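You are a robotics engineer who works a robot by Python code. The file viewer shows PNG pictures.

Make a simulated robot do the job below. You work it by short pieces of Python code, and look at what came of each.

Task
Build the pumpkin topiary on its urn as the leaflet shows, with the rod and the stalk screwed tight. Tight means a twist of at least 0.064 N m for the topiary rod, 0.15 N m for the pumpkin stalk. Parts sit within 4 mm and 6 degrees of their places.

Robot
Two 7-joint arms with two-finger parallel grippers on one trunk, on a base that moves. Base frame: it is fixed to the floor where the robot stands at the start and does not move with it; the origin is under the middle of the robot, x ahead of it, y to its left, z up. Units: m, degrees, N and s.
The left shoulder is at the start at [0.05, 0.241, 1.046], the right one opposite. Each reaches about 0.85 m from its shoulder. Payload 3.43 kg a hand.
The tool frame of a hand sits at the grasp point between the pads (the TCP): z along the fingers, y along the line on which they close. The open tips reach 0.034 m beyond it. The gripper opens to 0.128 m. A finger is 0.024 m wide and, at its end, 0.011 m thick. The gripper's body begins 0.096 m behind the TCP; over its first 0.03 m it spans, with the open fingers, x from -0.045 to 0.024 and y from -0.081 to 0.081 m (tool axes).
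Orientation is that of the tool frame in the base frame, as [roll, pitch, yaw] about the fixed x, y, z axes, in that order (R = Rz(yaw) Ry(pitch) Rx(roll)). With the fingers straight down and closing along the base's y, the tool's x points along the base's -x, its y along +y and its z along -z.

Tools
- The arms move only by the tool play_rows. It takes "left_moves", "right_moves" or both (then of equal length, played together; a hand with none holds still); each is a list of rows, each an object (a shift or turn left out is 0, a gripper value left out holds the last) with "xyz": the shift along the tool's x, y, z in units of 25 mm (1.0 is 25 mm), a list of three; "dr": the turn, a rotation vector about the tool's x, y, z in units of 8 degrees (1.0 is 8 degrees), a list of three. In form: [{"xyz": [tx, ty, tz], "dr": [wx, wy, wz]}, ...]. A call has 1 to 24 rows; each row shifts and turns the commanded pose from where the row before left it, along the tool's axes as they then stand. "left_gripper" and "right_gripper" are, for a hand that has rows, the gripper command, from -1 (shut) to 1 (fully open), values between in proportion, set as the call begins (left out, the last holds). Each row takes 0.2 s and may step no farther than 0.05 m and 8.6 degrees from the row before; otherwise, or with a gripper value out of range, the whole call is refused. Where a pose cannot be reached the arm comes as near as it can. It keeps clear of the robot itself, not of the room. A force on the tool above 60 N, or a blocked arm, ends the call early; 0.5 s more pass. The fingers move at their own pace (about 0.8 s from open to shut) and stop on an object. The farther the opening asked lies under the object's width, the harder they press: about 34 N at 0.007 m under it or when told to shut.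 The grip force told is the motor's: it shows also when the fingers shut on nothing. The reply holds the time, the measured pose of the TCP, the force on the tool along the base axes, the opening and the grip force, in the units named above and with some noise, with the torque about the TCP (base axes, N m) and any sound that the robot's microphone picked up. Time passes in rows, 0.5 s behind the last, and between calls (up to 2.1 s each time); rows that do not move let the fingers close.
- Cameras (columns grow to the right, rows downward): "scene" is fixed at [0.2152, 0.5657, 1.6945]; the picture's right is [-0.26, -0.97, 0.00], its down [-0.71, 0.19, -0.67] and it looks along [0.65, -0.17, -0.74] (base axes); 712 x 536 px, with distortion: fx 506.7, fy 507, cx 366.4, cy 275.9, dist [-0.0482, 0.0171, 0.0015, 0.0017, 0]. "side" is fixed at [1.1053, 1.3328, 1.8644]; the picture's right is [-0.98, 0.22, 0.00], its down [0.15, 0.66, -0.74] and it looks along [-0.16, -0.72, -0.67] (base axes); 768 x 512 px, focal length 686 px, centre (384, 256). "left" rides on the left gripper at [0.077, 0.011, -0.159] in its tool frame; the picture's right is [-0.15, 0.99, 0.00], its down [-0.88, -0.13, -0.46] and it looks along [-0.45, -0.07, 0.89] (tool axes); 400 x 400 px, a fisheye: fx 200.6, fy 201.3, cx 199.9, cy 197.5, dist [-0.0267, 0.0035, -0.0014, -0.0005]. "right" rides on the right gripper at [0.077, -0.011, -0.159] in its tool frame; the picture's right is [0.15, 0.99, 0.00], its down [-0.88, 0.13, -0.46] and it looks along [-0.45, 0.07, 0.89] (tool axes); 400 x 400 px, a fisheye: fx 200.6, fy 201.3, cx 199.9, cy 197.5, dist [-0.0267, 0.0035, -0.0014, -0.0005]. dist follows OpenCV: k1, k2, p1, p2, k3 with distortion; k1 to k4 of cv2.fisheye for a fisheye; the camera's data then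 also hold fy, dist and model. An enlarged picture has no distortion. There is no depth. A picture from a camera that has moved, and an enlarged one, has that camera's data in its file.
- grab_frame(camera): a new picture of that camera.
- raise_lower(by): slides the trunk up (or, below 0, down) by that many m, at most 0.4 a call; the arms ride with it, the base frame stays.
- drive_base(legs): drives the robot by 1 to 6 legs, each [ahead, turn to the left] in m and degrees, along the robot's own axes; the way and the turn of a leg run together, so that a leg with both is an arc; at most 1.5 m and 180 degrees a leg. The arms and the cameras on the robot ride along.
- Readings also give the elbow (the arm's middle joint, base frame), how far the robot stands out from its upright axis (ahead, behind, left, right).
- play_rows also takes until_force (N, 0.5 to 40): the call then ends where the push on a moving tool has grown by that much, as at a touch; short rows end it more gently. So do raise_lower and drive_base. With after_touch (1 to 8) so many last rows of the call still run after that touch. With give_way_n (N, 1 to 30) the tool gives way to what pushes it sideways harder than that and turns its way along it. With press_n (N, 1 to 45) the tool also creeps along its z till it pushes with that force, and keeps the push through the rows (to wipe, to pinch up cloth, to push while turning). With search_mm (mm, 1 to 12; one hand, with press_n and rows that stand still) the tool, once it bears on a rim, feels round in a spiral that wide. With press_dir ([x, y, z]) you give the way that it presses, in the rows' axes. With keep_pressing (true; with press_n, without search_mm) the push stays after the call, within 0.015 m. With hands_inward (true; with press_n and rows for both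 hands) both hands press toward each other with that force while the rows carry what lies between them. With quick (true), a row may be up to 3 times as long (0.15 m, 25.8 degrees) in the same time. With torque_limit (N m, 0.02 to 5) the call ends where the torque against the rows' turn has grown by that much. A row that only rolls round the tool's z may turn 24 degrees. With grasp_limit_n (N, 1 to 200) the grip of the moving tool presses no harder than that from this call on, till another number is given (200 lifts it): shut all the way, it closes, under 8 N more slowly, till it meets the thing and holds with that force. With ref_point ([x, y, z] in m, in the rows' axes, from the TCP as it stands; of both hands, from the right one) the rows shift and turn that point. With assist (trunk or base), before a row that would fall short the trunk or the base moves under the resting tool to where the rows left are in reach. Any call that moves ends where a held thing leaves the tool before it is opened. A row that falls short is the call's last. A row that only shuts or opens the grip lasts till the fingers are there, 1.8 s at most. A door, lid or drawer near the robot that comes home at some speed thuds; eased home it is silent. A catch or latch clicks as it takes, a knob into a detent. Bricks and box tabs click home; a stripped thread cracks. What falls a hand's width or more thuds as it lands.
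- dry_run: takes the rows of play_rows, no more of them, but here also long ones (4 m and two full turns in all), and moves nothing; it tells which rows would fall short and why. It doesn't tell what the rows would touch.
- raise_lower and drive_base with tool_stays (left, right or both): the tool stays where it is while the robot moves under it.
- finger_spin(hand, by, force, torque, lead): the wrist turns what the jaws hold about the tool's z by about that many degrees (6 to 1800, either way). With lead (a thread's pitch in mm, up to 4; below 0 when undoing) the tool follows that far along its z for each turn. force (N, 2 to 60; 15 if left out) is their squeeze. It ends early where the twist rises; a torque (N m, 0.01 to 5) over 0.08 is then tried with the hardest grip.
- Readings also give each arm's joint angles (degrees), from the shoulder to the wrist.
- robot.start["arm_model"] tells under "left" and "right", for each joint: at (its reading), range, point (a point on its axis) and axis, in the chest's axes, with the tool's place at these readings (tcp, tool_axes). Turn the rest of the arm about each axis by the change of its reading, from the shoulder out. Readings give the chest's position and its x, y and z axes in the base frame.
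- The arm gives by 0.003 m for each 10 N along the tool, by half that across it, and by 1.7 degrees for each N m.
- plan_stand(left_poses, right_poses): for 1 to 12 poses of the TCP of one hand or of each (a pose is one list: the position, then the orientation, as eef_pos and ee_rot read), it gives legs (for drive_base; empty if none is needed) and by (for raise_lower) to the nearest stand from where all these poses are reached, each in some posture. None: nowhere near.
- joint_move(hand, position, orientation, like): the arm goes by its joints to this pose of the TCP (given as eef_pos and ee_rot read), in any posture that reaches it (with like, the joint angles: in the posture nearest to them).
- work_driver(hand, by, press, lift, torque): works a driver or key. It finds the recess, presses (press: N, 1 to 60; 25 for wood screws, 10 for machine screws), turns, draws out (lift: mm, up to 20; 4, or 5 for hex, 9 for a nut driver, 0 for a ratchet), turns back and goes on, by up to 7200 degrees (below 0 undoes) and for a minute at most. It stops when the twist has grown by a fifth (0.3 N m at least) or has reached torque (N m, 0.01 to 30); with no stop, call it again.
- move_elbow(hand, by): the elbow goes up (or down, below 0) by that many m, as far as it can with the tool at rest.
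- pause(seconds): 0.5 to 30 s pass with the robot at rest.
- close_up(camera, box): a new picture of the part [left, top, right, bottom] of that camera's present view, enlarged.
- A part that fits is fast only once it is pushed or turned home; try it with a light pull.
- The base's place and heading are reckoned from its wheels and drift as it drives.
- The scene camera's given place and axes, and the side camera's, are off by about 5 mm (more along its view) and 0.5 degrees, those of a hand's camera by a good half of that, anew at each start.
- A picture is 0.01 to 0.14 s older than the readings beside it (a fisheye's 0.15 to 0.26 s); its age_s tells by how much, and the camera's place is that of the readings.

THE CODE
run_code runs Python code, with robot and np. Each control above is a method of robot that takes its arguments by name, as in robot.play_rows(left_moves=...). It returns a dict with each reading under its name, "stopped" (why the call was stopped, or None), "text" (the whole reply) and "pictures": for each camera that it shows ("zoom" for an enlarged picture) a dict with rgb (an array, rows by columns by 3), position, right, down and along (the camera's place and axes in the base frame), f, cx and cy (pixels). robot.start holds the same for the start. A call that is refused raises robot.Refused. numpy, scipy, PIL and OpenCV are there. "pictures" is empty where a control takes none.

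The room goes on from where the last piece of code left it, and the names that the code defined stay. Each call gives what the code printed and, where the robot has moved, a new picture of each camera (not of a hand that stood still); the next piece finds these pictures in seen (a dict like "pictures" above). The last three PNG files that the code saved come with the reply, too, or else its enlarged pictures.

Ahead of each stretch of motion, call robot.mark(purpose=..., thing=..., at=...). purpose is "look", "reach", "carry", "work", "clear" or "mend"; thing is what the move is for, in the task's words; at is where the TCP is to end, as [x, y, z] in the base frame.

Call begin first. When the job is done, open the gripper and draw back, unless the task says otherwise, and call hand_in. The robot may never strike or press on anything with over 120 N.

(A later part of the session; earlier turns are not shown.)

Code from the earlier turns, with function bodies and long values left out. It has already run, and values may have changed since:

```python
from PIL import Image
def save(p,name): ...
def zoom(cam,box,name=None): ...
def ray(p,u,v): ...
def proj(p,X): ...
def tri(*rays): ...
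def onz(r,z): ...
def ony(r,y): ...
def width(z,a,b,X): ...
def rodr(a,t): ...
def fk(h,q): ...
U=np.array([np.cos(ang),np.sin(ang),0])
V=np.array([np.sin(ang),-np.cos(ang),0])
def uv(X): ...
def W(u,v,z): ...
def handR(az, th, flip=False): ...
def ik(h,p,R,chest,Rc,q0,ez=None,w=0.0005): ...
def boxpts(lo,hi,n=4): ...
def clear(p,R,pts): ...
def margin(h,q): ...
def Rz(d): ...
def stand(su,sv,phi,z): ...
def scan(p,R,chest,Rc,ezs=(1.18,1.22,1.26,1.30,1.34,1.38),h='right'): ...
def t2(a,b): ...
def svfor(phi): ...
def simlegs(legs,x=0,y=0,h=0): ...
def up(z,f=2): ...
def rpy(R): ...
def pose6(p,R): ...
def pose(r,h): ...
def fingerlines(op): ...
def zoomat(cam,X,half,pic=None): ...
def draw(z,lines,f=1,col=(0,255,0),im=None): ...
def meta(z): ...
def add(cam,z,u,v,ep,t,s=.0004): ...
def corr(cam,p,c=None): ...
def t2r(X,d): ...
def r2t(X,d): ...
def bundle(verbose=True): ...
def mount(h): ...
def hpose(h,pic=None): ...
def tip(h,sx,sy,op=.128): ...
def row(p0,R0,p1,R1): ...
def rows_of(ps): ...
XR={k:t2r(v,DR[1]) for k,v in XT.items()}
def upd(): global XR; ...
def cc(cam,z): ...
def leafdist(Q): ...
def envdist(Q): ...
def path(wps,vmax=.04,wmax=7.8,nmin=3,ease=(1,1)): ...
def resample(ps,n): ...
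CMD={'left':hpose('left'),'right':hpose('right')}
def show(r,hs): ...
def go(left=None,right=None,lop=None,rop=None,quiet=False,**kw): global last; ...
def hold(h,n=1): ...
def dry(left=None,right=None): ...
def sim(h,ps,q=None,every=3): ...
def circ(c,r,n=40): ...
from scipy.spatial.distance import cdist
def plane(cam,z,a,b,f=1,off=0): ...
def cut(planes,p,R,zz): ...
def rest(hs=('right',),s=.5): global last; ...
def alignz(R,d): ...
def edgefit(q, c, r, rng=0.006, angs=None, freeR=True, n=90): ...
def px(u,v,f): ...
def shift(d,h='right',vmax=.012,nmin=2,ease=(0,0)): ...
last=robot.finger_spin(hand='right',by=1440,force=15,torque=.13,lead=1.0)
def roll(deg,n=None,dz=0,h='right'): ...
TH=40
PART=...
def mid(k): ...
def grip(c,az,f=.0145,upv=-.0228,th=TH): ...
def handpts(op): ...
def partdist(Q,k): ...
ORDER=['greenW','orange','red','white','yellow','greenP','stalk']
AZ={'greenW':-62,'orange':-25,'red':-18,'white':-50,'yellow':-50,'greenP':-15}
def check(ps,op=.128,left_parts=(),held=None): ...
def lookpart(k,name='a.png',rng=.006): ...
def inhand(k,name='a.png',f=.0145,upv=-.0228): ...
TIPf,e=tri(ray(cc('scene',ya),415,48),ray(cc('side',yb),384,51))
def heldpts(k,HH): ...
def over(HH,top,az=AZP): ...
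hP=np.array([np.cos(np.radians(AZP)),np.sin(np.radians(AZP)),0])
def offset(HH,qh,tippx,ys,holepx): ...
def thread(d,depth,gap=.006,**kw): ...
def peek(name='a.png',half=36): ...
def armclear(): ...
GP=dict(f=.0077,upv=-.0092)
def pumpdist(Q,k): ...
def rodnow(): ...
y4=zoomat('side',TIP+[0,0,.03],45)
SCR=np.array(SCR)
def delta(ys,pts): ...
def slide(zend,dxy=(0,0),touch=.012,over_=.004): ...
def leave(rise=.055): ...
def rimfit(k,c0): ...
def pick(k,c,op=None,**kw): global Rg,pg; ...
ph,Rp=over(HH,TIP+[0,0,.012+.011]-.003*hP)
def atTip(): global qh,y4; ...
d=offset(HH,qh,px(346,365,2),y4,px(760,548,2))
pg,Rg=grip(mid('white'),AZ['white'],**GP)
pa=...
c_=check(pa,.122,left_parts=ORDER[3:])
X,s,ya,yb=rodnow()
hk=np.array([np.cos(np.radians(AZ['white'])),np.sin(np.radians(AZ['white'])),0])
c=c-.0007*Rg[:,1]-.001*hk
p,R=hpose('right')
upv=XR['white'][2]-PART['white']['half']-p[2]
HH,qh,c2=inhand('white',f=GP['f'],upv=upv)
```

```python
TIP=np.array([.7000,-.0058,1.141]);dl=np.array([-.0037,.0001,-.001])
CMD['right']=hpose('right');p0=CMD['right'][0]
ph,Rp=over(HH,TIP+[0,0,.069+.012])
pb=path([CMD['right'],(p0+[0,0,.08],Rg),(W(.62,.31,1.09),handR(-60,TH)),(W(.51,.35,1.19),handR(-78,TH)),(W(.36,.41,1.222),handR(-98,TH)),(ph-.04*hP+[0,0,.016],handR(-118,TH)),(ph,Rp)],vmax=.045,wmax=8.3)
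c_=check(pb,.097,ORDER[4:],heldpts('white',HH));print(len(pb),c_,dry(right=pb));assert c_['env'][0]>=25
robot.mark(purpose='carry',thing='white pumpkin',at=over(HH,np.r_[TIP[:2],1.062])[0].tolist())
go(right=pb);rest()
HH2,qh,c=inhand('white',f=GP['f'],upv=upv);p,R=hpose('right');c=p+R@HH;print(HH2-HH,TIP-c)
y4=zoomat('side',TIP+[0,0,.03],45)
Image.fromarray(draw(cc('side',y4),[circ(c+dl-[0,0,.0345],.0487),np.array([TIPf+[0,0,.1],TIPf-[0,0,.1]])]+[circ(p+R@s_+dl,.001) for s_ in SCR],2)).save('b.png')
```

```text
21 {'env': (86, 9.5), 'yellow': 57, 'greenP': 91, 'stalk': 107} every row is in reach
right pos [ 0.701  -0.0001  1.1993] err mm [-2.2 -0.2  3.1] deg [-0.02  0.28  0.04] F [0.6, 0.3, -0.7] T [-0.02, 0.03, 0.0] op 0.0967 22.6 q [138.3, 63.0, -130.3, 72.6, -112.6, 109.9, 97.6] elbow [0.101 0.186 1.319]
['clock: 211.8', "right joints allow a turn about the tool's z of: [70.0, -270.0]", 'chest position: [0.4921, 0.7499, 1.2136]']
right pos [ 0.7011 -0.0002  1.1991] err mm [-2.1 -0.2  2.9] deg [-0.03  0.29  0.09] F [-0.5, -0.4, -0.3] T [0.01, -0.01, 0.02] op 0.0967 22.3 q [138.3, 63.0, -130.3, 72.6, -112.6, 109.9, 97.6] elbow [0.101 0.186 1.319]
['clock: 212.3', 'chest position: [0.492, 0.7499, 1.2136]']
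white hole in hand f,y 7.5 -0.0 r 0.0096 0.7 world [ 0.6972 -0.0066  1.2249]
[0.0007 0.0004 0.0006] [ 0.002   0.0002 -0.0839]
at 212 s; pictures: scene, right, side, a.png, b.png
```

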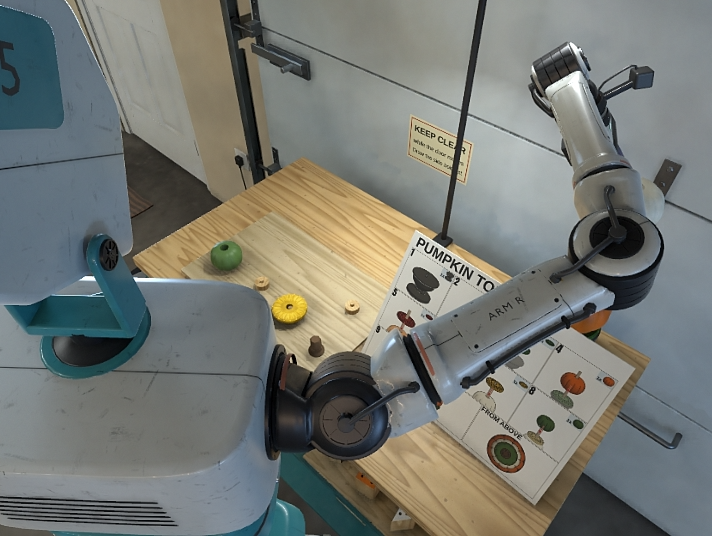

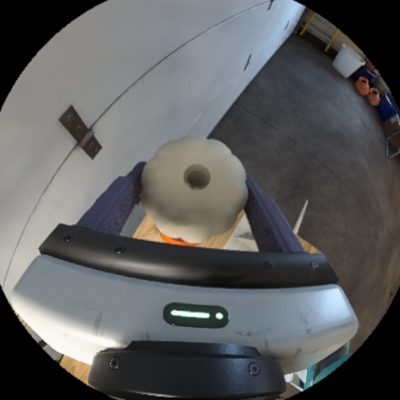

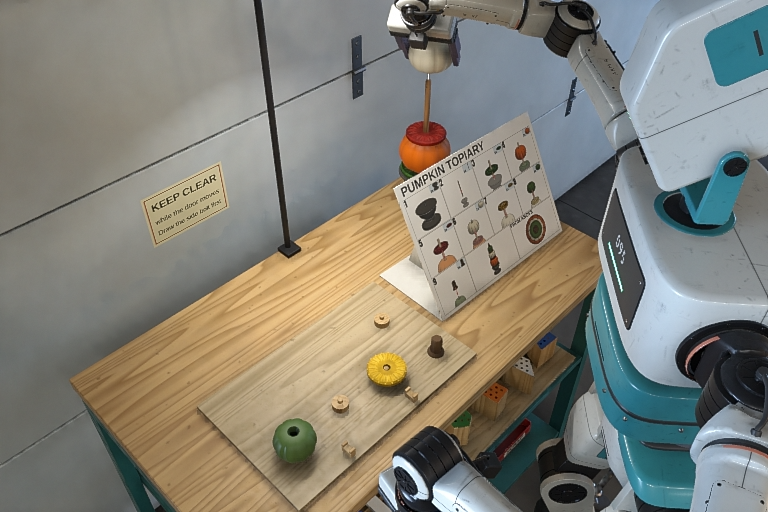

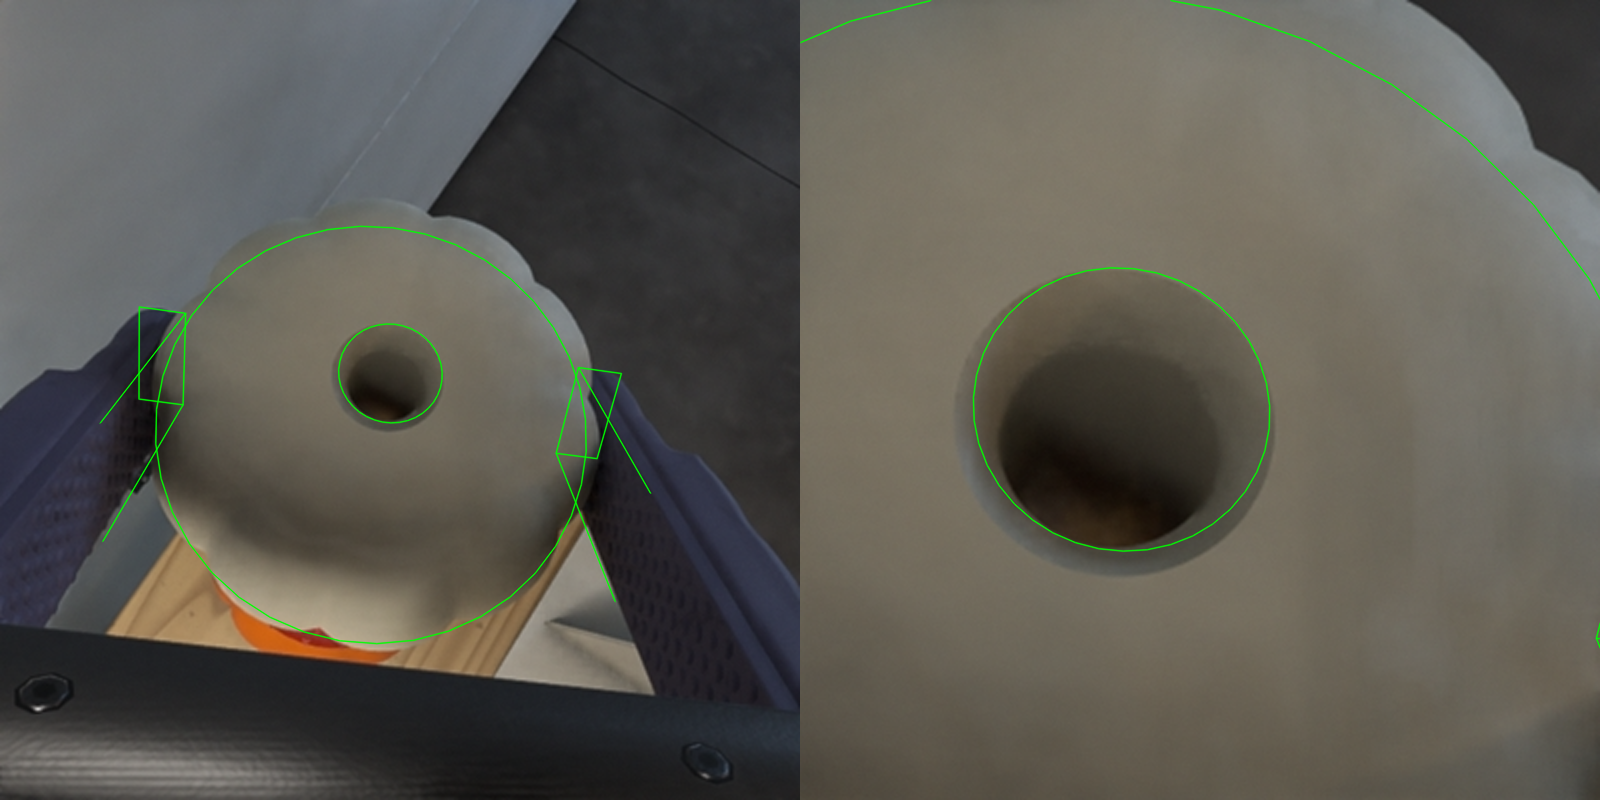

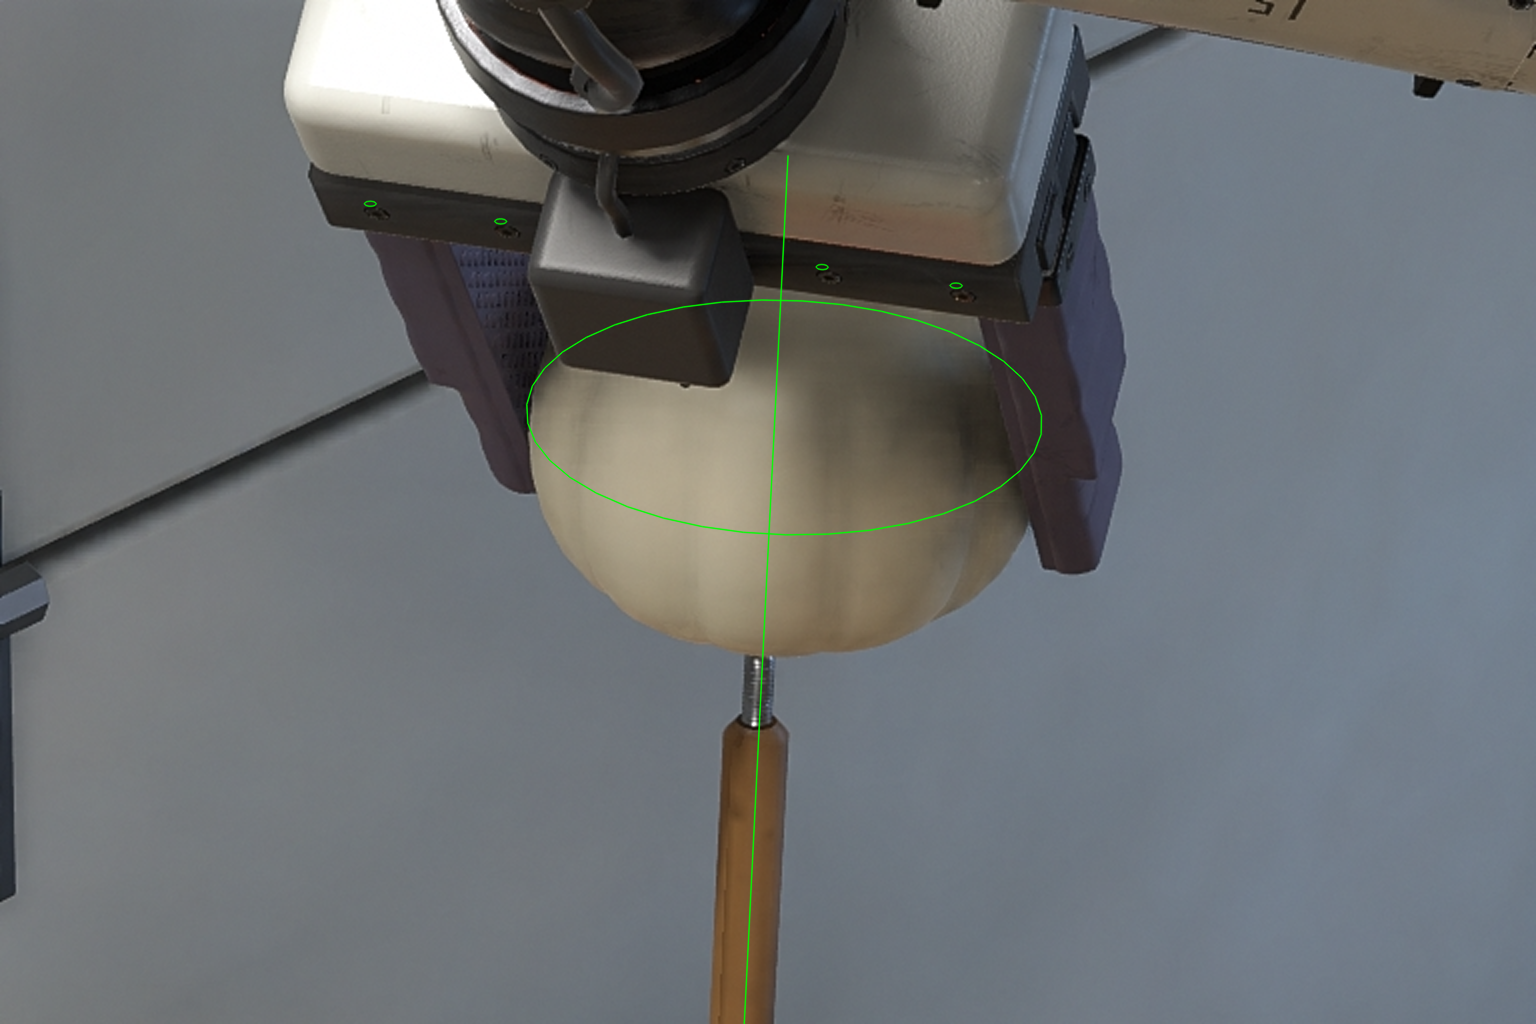

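```python
thread(np.array([.0030,-.0002,0]),.055);assert not last['stopped']
F=np.array(last['right_ft_force']);assert np.linalg.norm(F)<5
corr_=np.where(np.abs(F[:2])>1.3,np.sign(F[:2])*.0012,0)
slide(.9931+.069-(Rp@HH)[2]+.001,corr_+[0,.0005])
qh=peek('a.png',70)
```

```text
right pos [ 0.7042 -0.0022  1.1426] err mm [-2.  -2.   1.4] deg [-0.07  0.36  0.17] F [0.1, 0.4, 0.3] T [-0.02, -0.01, 0.0] op 0.0967 21.9 q [132.7, 65.9, -130.5, 76.5, -113.1, 105.7, 103.2] elbow [0.095 0.189 1.301]
['clock: 215.2', "right joints allow a turn about the tool's z of: [70.0, -270.0]", 'chest position: [0.492, 0.7499, 1.2136]']
right pos [ 0.703  -0.0003  1.0481] err mm [-3.2 -0.6  0.2] deg [0.09 0.41 0.06] F [-0.7, -0.3, 0.3] T [0.01, 0.03, 0.04] op 0.0967 22.2 q [117.0, 70.2, -123.9, 80.5, -117.0, 98.9, 111.1] elbow [0.088 0.195 1.26 ]
['clock: 217.1', "right joints allow a turn about the tool's z of: [60.0, -280.0]", 'chest position: [0.4927, 0.7513, 1.2151]']
right pos [ 0.7045 -0.0015  1.0374] err mm [-1.7 -1.9  5.5] deg [0.06 0.41 0.08] F [0.5, 0.5, 0.2] T [0.01, 0.0, -0.01] op 0.0967 22.6 q [115.5, 70.2, -123.9, 80.3, -117.0, 97.7, 111.9] elbow [0.092 0.196 1.258]
['clock: 219.0', "right joints allow a turn about the tool's z of: [60.0, -280.0]", 'chest position: [0.4928, 0.7515, 1.215]', "stopped in row 6 (right hand): the force on the tool changed by as much as was asked; the commanded pose now lies on the row's line, as far along as the tool got"]
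[ 67. 110. 119. 160.]
at 219 s; pictures: scene, right, side, a.png
```

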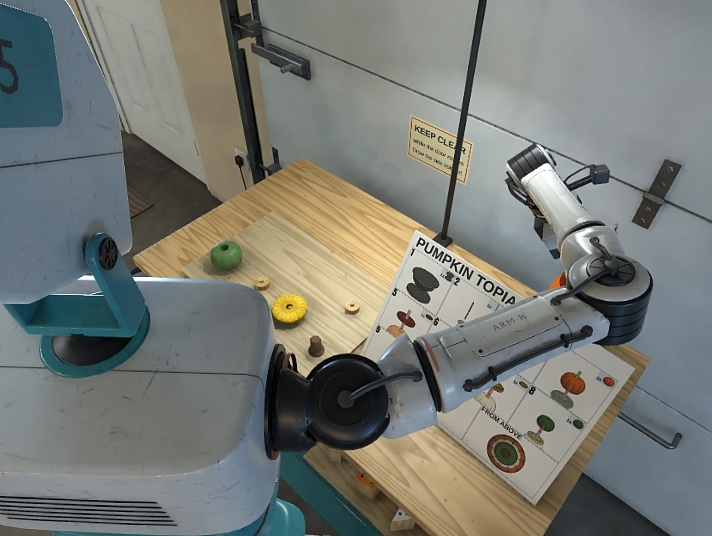

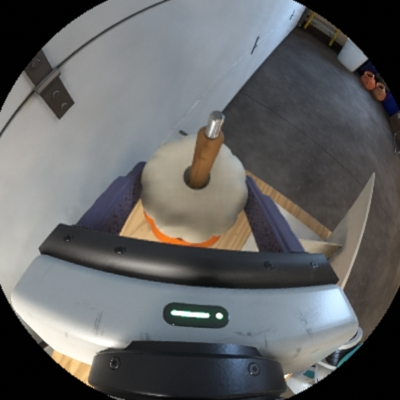

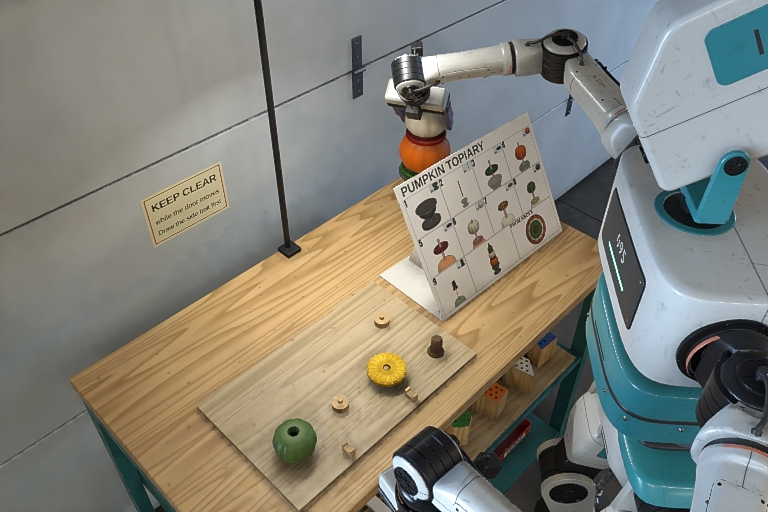

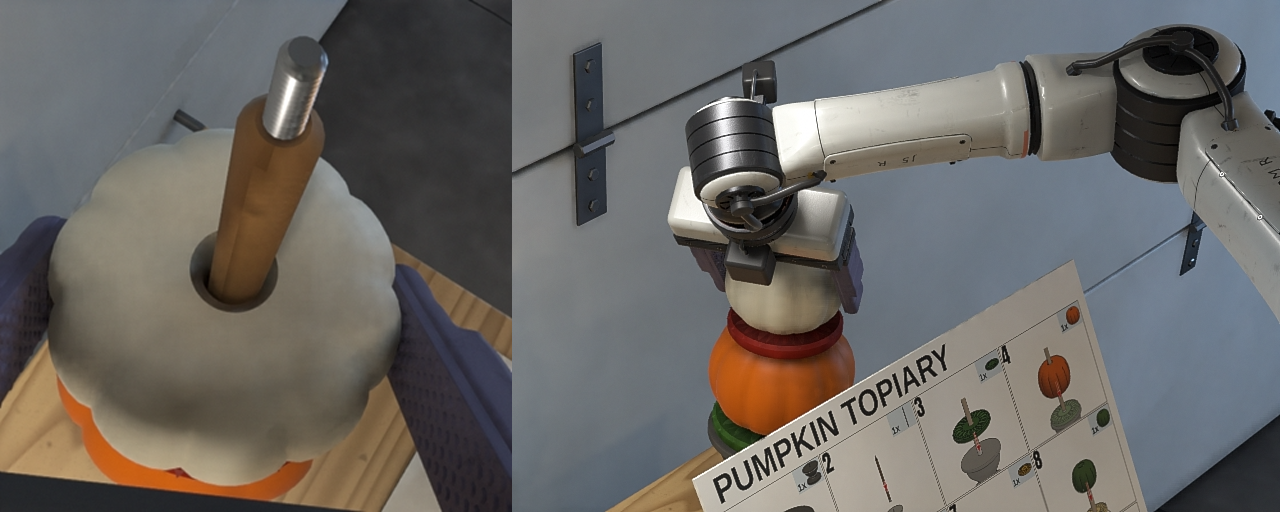

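```python
robot.mark(purpose='clear',thing='white pumpkin',at=leave(.05)[2][0].tolist())
go(right=hold('right',1),rop=.122);CMD['right']=hpose('right')
pg,Rg=grip(mid('yellow'),AZ['yellow'])
pa=path(leave(.05)+[(W(.56,.30,1.14),handR(-70,TH)),(pg+[0,0,.14]+.015*V,handR(-52,TH)),(pg+[0,0,.06],Rg)],vmax=.045,wmax=8.3)
c_=check(pa,.122,left_parts=ORDER[4:]);print(len(pa),c_,dry(right=pa));assert c_['env'][0]>=25
robot.mark(purpose='reach',thing='yellow wreath',at=pg.tolist())
go(right=pa);rest()
c=lookpart('yellow');c=rimfit('yellow',XR['yellow']+[.003,.001,0]);print(c-XR['yellow'])
X,s,ya,yb=rodnow();Image.fromarray(np.hstack([ya['rgb'][:512],yb['rgb']])).save('c.png')
```

```text
right pos [ 0.7045 -0.0009  1.0367] err mm [-0.   0.6 -0.7] deg [-0.03 -0.15 -0.35] F [-0.6, -0.1, -0.1] T [0.02, -0.01, 0.01] op 0.1218 0.0 q [115.3, 70.1, -123.9, 80.0, -116.9, 97.6, 112.2] elbow [0.09  0.195 1.257]
['clock: 219.8', "right joints allow a turn about the tool's z of: [60.0, -280.0]", 'chest position: [0.4928, 0.7514, 1.2151]']
22 {'env': (57, 12.25), 'yellow': 49, 'greenP': 116, 'stalk': 46} every row is in reach
right pos [0.9099 0.5391 0.9108] err mm [-3.   1.2 -0. ] deg [-0.09 -0.35  0.13] F [0.2, 0.0, -0.9] T [-0.01, -0.01, 0.0] op 0.1218 0.1 q [98.2, 5.2, -121.7, 107.5, -119.4, 88.3, 141.9] elbow [0.426 0.17  1.25 ]
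['clock: 224.3', "right joints allow a turn about the tool's z of: [50.0, -270.0]", 'chest position: [0.4929, 0.7513, 1.2149]']
right pos [0.9097 0.5386 0.9109] err mm [-3.2  0.6  0. ] deg [ 0.05 -0.24  0.16] F [0.2, 0.5, -0.2] T [-0.01, -0.02, -0.01] op 0.1218 0.0 q [98.3, 5.3, -121.6, 107.6, -119.3, 88.3, 141.9] elbow [0.427 0.171 1.249]
['clock: 224.8', 'chest position: [0.4928, 0.7514, 1.2149]']
yellow hole [0.9238 0.5276 0.834 ] d [1.6 0.8 0. ] r 0.0074 1.0
rim [0.9237 0.5278 0.831 ] 0.038 0.8777777777777778
[0.0015 0.001  0.    ]
rod tip [(415, 48, 0.98), (384, 51, 0.99)] [0. 0. 0.]
at 225 s; pictures: scene, right, side, a.png, c.png
```

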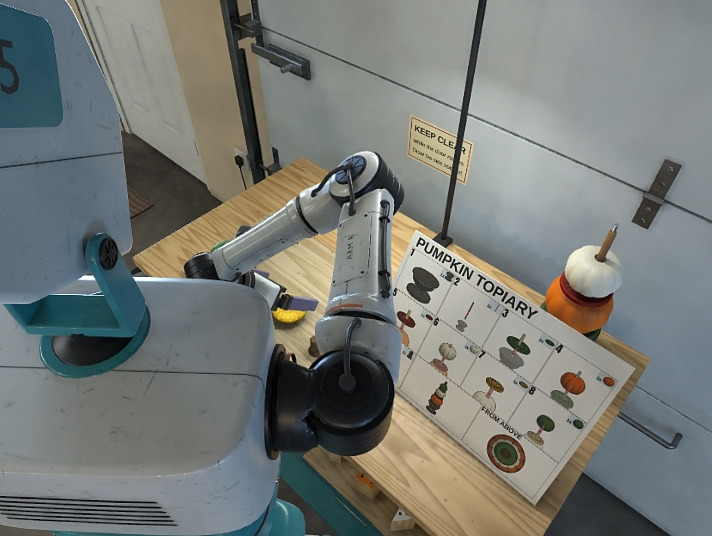

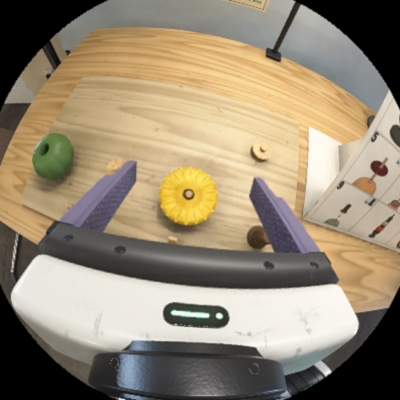

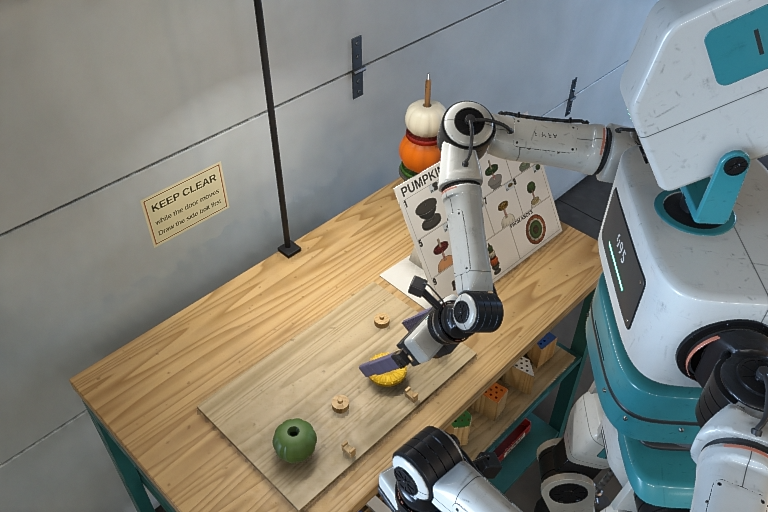

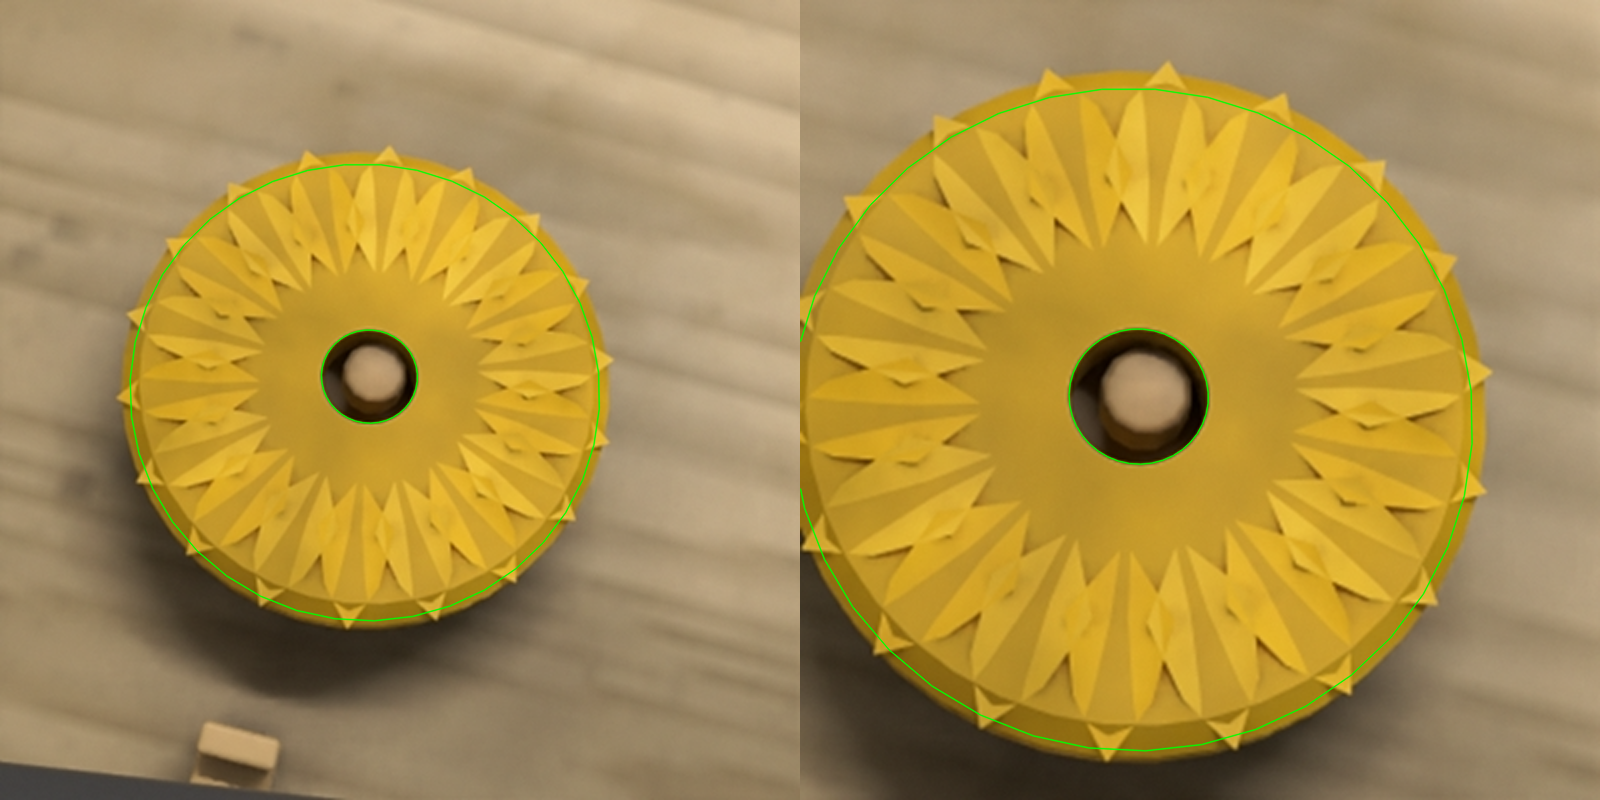

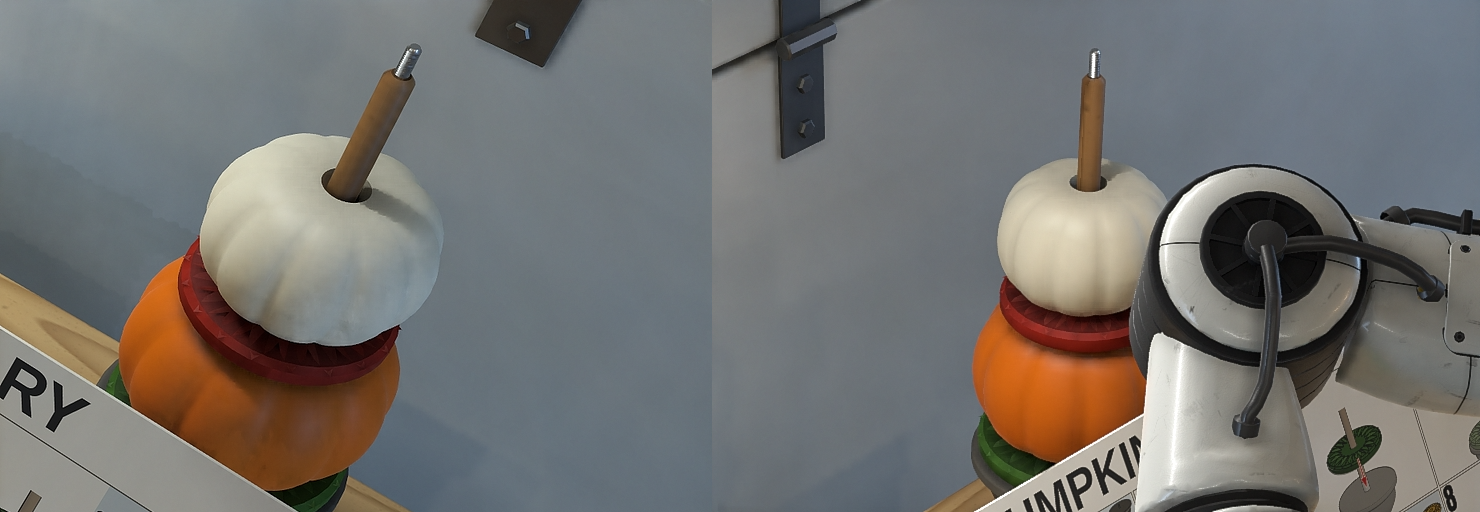

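```python
WT=tri(ray(cc('scene',ya),346.5,185.5),ray(cc('side',yb),376.5,183))[0];print('white top',WT)
pick('yellow',c,.094)
go(right=hold('right',1),rop=0,grasp_limit_n=20);assert abs(last['right_opening']-.075)<.003
p,R=hpose('right');c=rimfit('yellow',c);HH=R.T@(c-p);w_=handR(0,TH)@HH;print(w_);assert abs(w_[0]-.0145)<.004
CMD['right']=(p,R)
ph,Rp=over(HH,TIP+[0,0,.012+.011]-.003*hP)
pb=path([CMD['right'],(p+[0,0,.07],Rg),(W(.61,.23,1.07),handR(-60,TH)),(W(.51,.34,1.175),handR(-78,TH)),(W(.36,.41,1.205),handR(-98,TH)),(ph-.04*hP+[0,0,.018],handR(-118,TH)),(ph,Rp)],vmax=.045,wmax=8.3)
c_=check(pb,.075,ORDER[5:],heldpts('yellow',HH));print(len(pb),c_,dry(right=pb));assert c_['env'][0]>=25
robot.mark(purpose='carry',thing='yellow wreath',at=over(HH,np.r_[TIP[:2],WT[2]+.012])[0].tolist())
go(right=pb);rest();atTip()
```

```text
white top [ 0.6964 -0.0065  1.061 ]
right pos [0.917  0.5388 0.8524] err mm [ 2.7 -0.1  1.6] deg [-0.11  0.28 -0.1 ] F [0.7, -0.3, -0.1] T [-0.01, 0.0, 0.02] op 0.0938 0.1 q [90.9, 2.7, -125.6, 100.3, -124.4, 85.1, 142.5] elbow [0.439 0.162 1.209]
['clock: 226.1', "right joints allow a turn about the tool's z of: [60.0, -320.0]", 'chest position: [0.4928, 0.7513, 1.2149]']
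right pos [0.917  0.5388 0.8525] err mm [ 2.7 -0.1  1.6] deg [-0.07  0.27 -0.08] F [0.4, 0.8, 0.1] T [0.0, -0.01, -0.01] op 0.074 20.3 q [90.9, 2.7, -125.6, 100.3, -124.4, 85.0, 142.5] elbow [0.437 0.165 1.208]
['clock: 227.4', "right joints allow a turn about the tool's z of: [60.0, -320.0]", 'chest position: [0.4928, 0.7514, 1.2149]']
rim [0.9256 0.5287 0.831 ] 0.0377 0.7777777777777778
[ 0.0133  0.0002 -0.0184]
22 {'env': (75, 10.0), 'greenP': 130, 'stalk': 40} every row is in reach
right pos [0.707  0.0084 1.1798] err mm [-1.5  0.3 -2.6] deg [ 0.05  0.11 -0.22] F [0.1, 0.6, 0.5] T [-0.02, -0.03, 0.0] op 0.074 20.2 q [133.8, 64.4, -125.8, 74.9, -114.1, 110.6, 100.6] elbow [0.099 0.192 1.31 ]
['clock: 232.0', "right joints allow a turn about the tool's z of: [70.0, -270.0]", 'chest position: [0.4911, 0.7507, 1.2153]']
right pos [0.707  0.0086 1.1799] err mm [-1.5  0.5 -2.5] deg [ 0.08  0.07 -0.2 ] F [-0.3, -0.5, 0.4] T [-0.01, -0.01, 0.0] op 0.074 20.1 q [133.8, 64.4, -125.8, 75.0, -114.0, 110.6, 100.6] elbow [0.099 0.192 1.31 ]
['clock: 232.5', 'chest position: [0.491, 0.7507, 1.2153]']
at 233 s; pictures: scene, right, side, a.png, b.png
```

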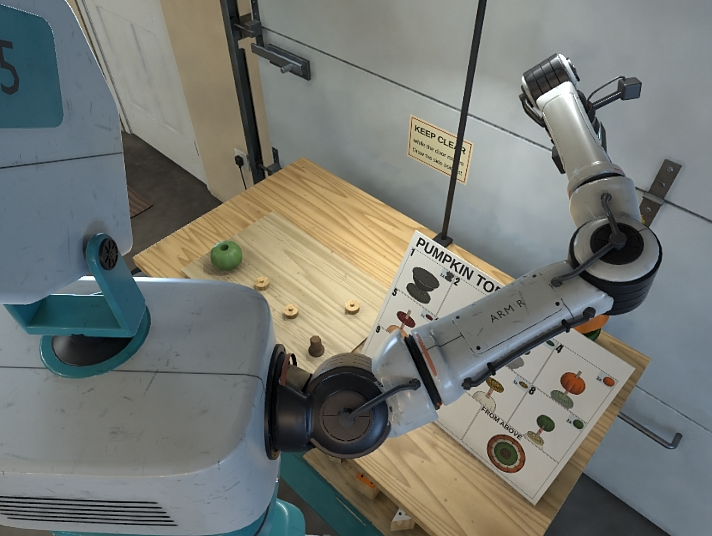

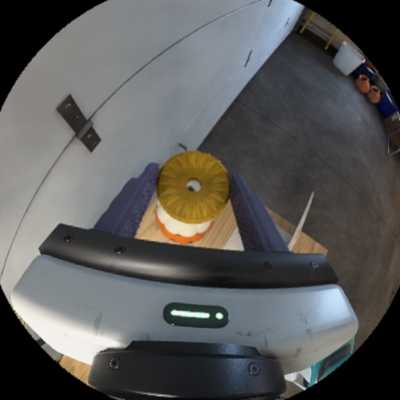

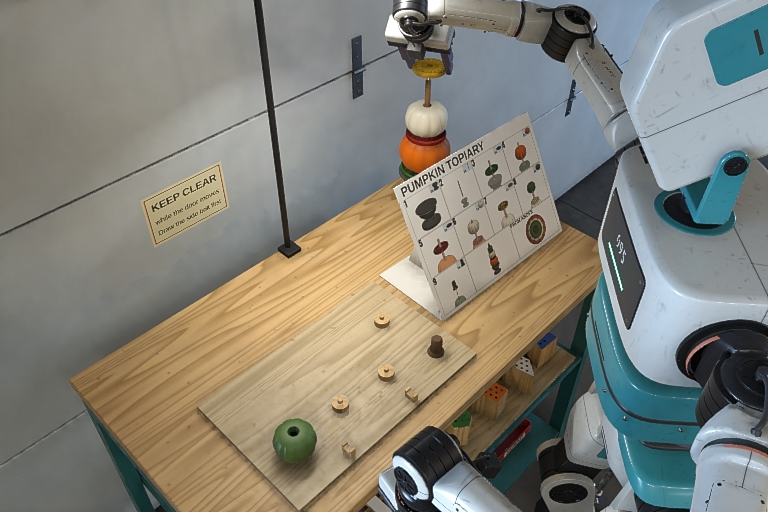

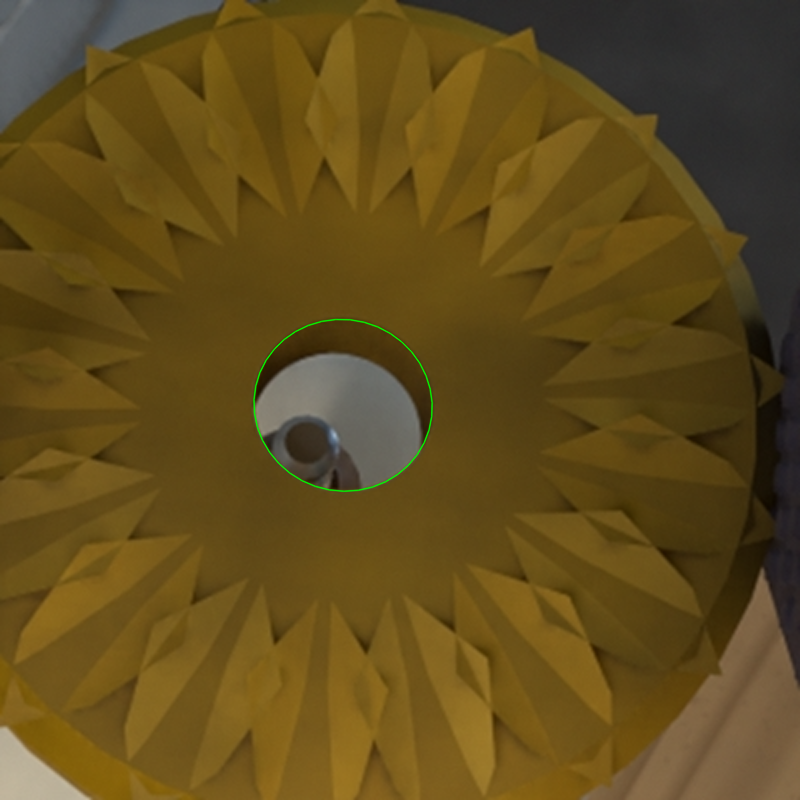

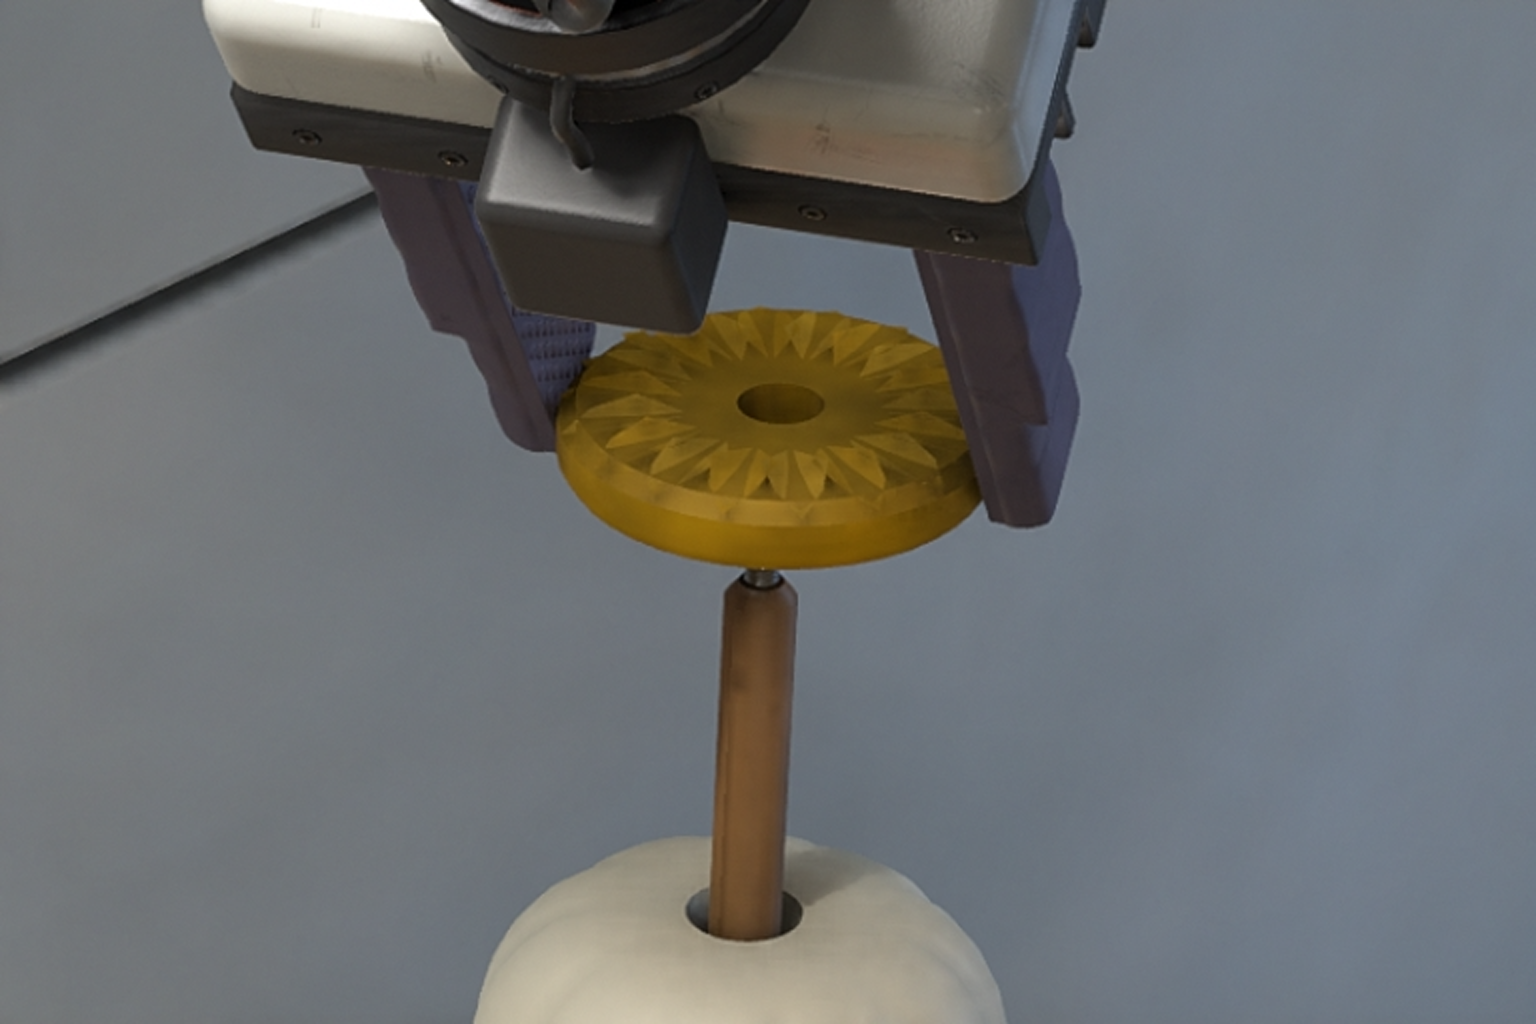

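```python
d=offset(HH,qh,px(306,442,2),y4,px(781,403,2));assert np.linalg.norm(d[:2])<.006
thread(d+[-.0005,-.0004,0],.042);assert not last['stopped']
qh=peek('b.png')
assert np.linalg.norm(last['right_ft_force'])<4
slide(WT[2]+.012-(Rp@HH)[2]+.001,(0,.0003))
qh=peek('a.png',60)
```

```text
true-reading [-4.6 -0.2 -0.8] res 0.29 tip-hole [  0.8  -2.8 -20. ]
right pos [0.7081 0.0052 1.14  ] err mm [-0.7  0.3 -0.4] deg [ 0.06  0.1  -0.16] F [0.7, -0.7, 0.3] T [0.03, -0.01, -0.05] op 0.074 20.2 q [131.0, 66.2, -128.4, 77.5, -113.5, 106.4, 104.7] elbow [0.096 0.191 1.299]
['clock: 235.0', "right joints allow a turn about the tool's z of: [70.0, -270.0]", 'chest position: [0.4923, 0.7505, 1.216]']
right pos [0.7078 0.005  1.1036] err mm [-1.  -0.2 -1.2] deg [ 0.14  0.05 -0.2 ] F [-0.5, 0.3, 0.9] T [0.05, 0.0, 0.01] op 0.074 19.9 q [127.2, 67.6, -128.6, 79.5, -113.9, 103.4, 108.0] elbow [0.093 0.194 1.285]
['clock: 236.3', "right joints allow a turn about the tool's z of: [60.0, -280.0]", 'chest position: [0.4922, 0.7506, 1.216]']
right pos [0.7092 0.0057 1.0935] err mm [0.4 0.4 4.7] deg [ 0.06  0.01 -0.08] F [0.3, -0.1, 0.2] T [-0.01, -0.05, -0.04] op 0.074 19.7 q [125.9, 68.0, -128.5, 80.0, -114.0, 102.5, 109.1] elbow [0.093 0.197 1.282]
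['clock: 238.0', "right joints allow a turn about the tool's z of: [60.0, -280.0]", 'chest position: [0.4922, 0.7507, 1.216]', "stopped in row 6 (right hand): the force on the tool changed by as much as was asked; the commanded pose now lies on the row's line, as far along as the tool got"]
[ 93. 149. 163. 184.]
at 238 s; pictures: scene, right, side, b.png, a.png
```

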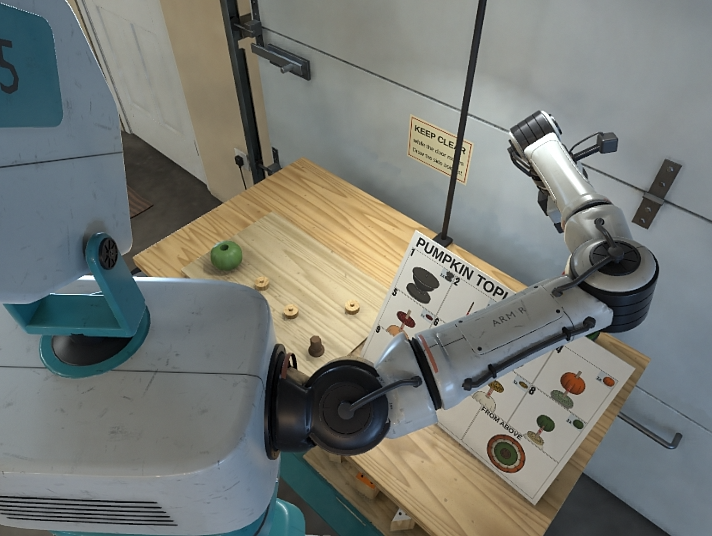

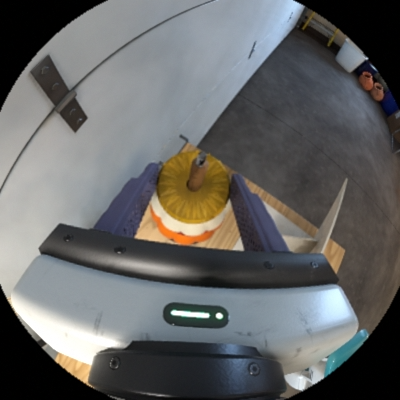

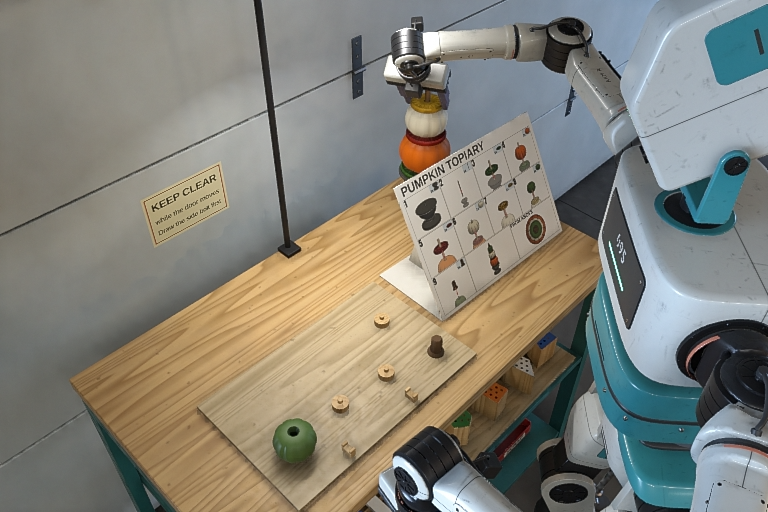

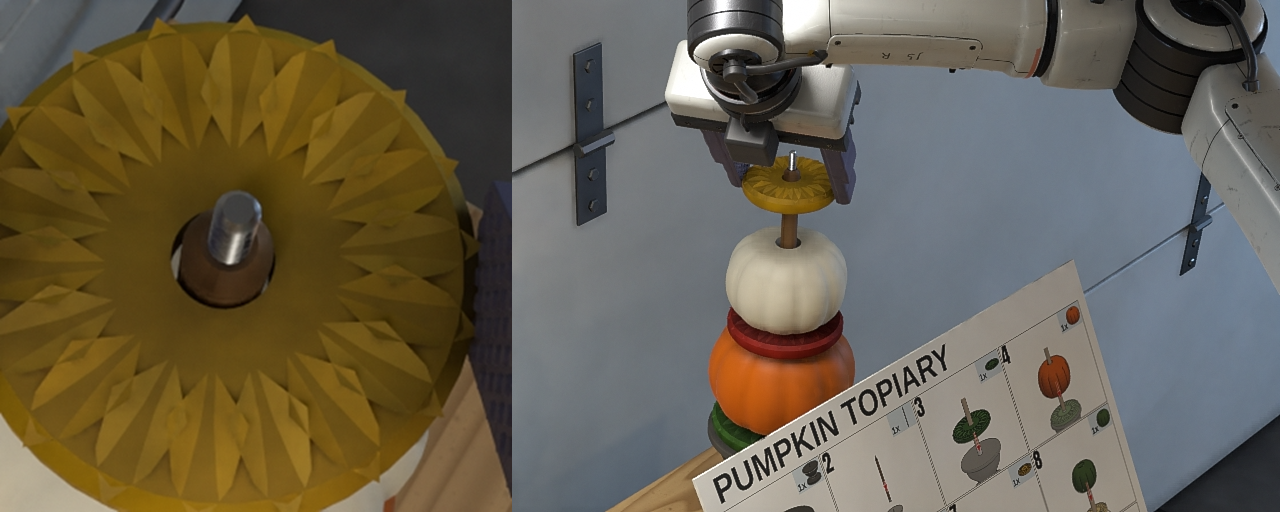

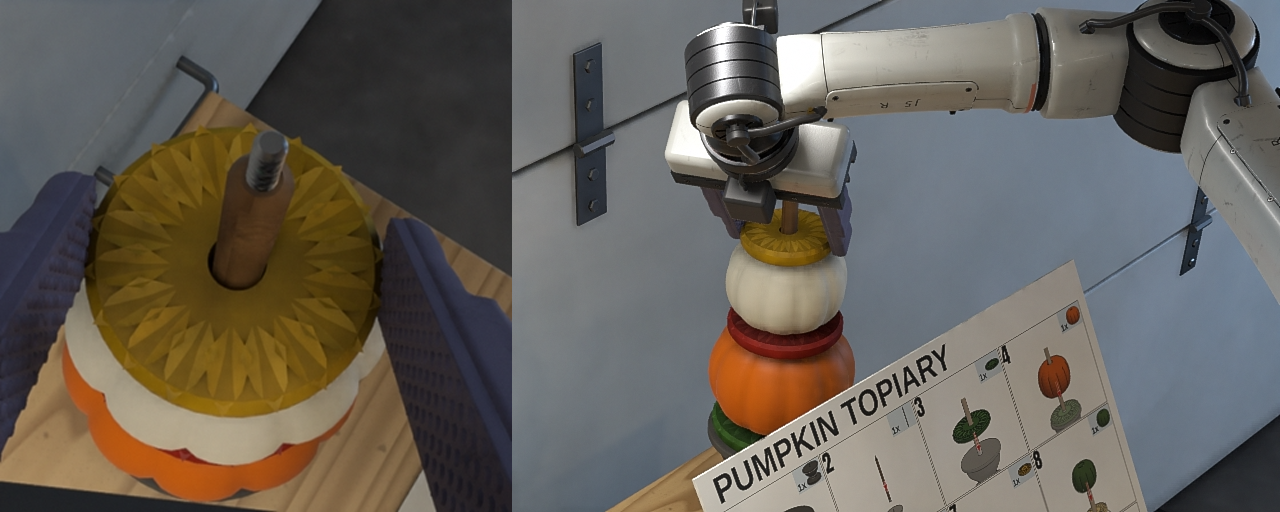

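```python
GP2=dict(f=.0120,upv=-.0153);AZ['greenP']=-12
robot.mark(purpose='clear',thing='yellow wreath',at=leave(.03)[2][0].tolist())
go(right=hold('right',1),rop=.10);CMD['right']=hpose('right')
pg,Rg=grip(mid('greenP'),AZ['greenP'],**GP2)
p,R=CMD['right']
pa=path([(p,R),(p+[0,0,.03]-.008*hP,R),(p+[0,0,.075]+.07*U-.015*V,handR(-118,TH)),(W(.39,.40,1.19),handR(-95,TH)),(W(.60,.29,1.14),handR(-55,TH)),(pg+[0,0,.14]-.025*U+.01*V,handR(-15,TH)),(pg+[0,0,.06],Rg)],vmax=.047,wmax=8.3)
c_=check(pa,.10,left_parts=ORDER[5:]);print(len(pa),c_,dry(right=pa));assert c_['env'][0]>=25
rodpts=np.array([TIP-[0,0,z] for z in np.linspace(0,.07,15)]);g=min(cdist(handpts(.10)@R_.T+p_,rodpts).min() for p_,R_ in resample(pa[:8],30));print('rod gap',g);assert g>.02
robot.mark(purpose='reach',thing='green pumpkin',at=pg.tolist())
go(right=pa);rest()
c=lookpart('greenP')
X,s,ya,yb=rodnow();Image.fromarray(np.hstack([ya['rgb'][:512],yb['rgb']])).save('c.png')
```

```text
right pos [0.7086 0.0053 1.0924] err mm [-0.5 -0.4 -1.1] deg [ 0.01 -0.02 -0.02] F [-0.5, -0.4, 0.2] T [-0.01, 0.01, 0.01] op 0.1 0.1 q [125.8, 68.0, -128.5, 80.1, -114.1, 102.4, 109.2] elbow [0.093 0.197 1.282]
['clock: 238.8', "right joints allow a turn about the tool's z of: [60.0, -280.0]", 'chest position: [0.4922, 0.7506, 1.216]']
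23 {'env': (72, 10.75), 'greenP': 19, 'stalk': 228} every row is in reach
rod gap 0.04402803360662813
right pos [1.1003 0.6493 0.914 ] err mm [-1.1  3.   3.9] deg [ 0.04 -0.04  0.3 ] F [0.1, 0.2, -0.5] T [0.02, 0.04, -0.02] op 0.1 0.1 q [90.8, -5.5, -115.5, 69.4, -124.2, 57.7, 89.2] elbow [0.471 0.13  1.212]
['clock: 243.6', "right joints allow a turn about the tool's z of: [110.0, -180.0]", 'chest position: [0.4922, 0.7505, 1.2162]']
right pos [1.1002 0.6491 0.9143] err mm [-1.2  2.8  4.3] deg [ 0.06 -0.06  0.28] F [0.2, 0.7, -0.8] T [0.0, -0.02, 0.0] op 0.1 0.1 q [90.8, -5.5, -115.5, 69.5, -124.2, 57.7, 89.2] elbow [0.471 0.134 1.212]
['clock: 244.1', 'chest position: [0.4922, 0.7506, 1.2162]']
greenP hole [1.1168 0.6472 0.8623] d [3.6 3.4 0. ] r 0.0104 0.7888888888888889
rod tip [(415, 48, 0.98), (384, 51, 1.0)] [0. 0. 0.]
at 244 s; pictures: scene, right, side, a.png, c.png
```

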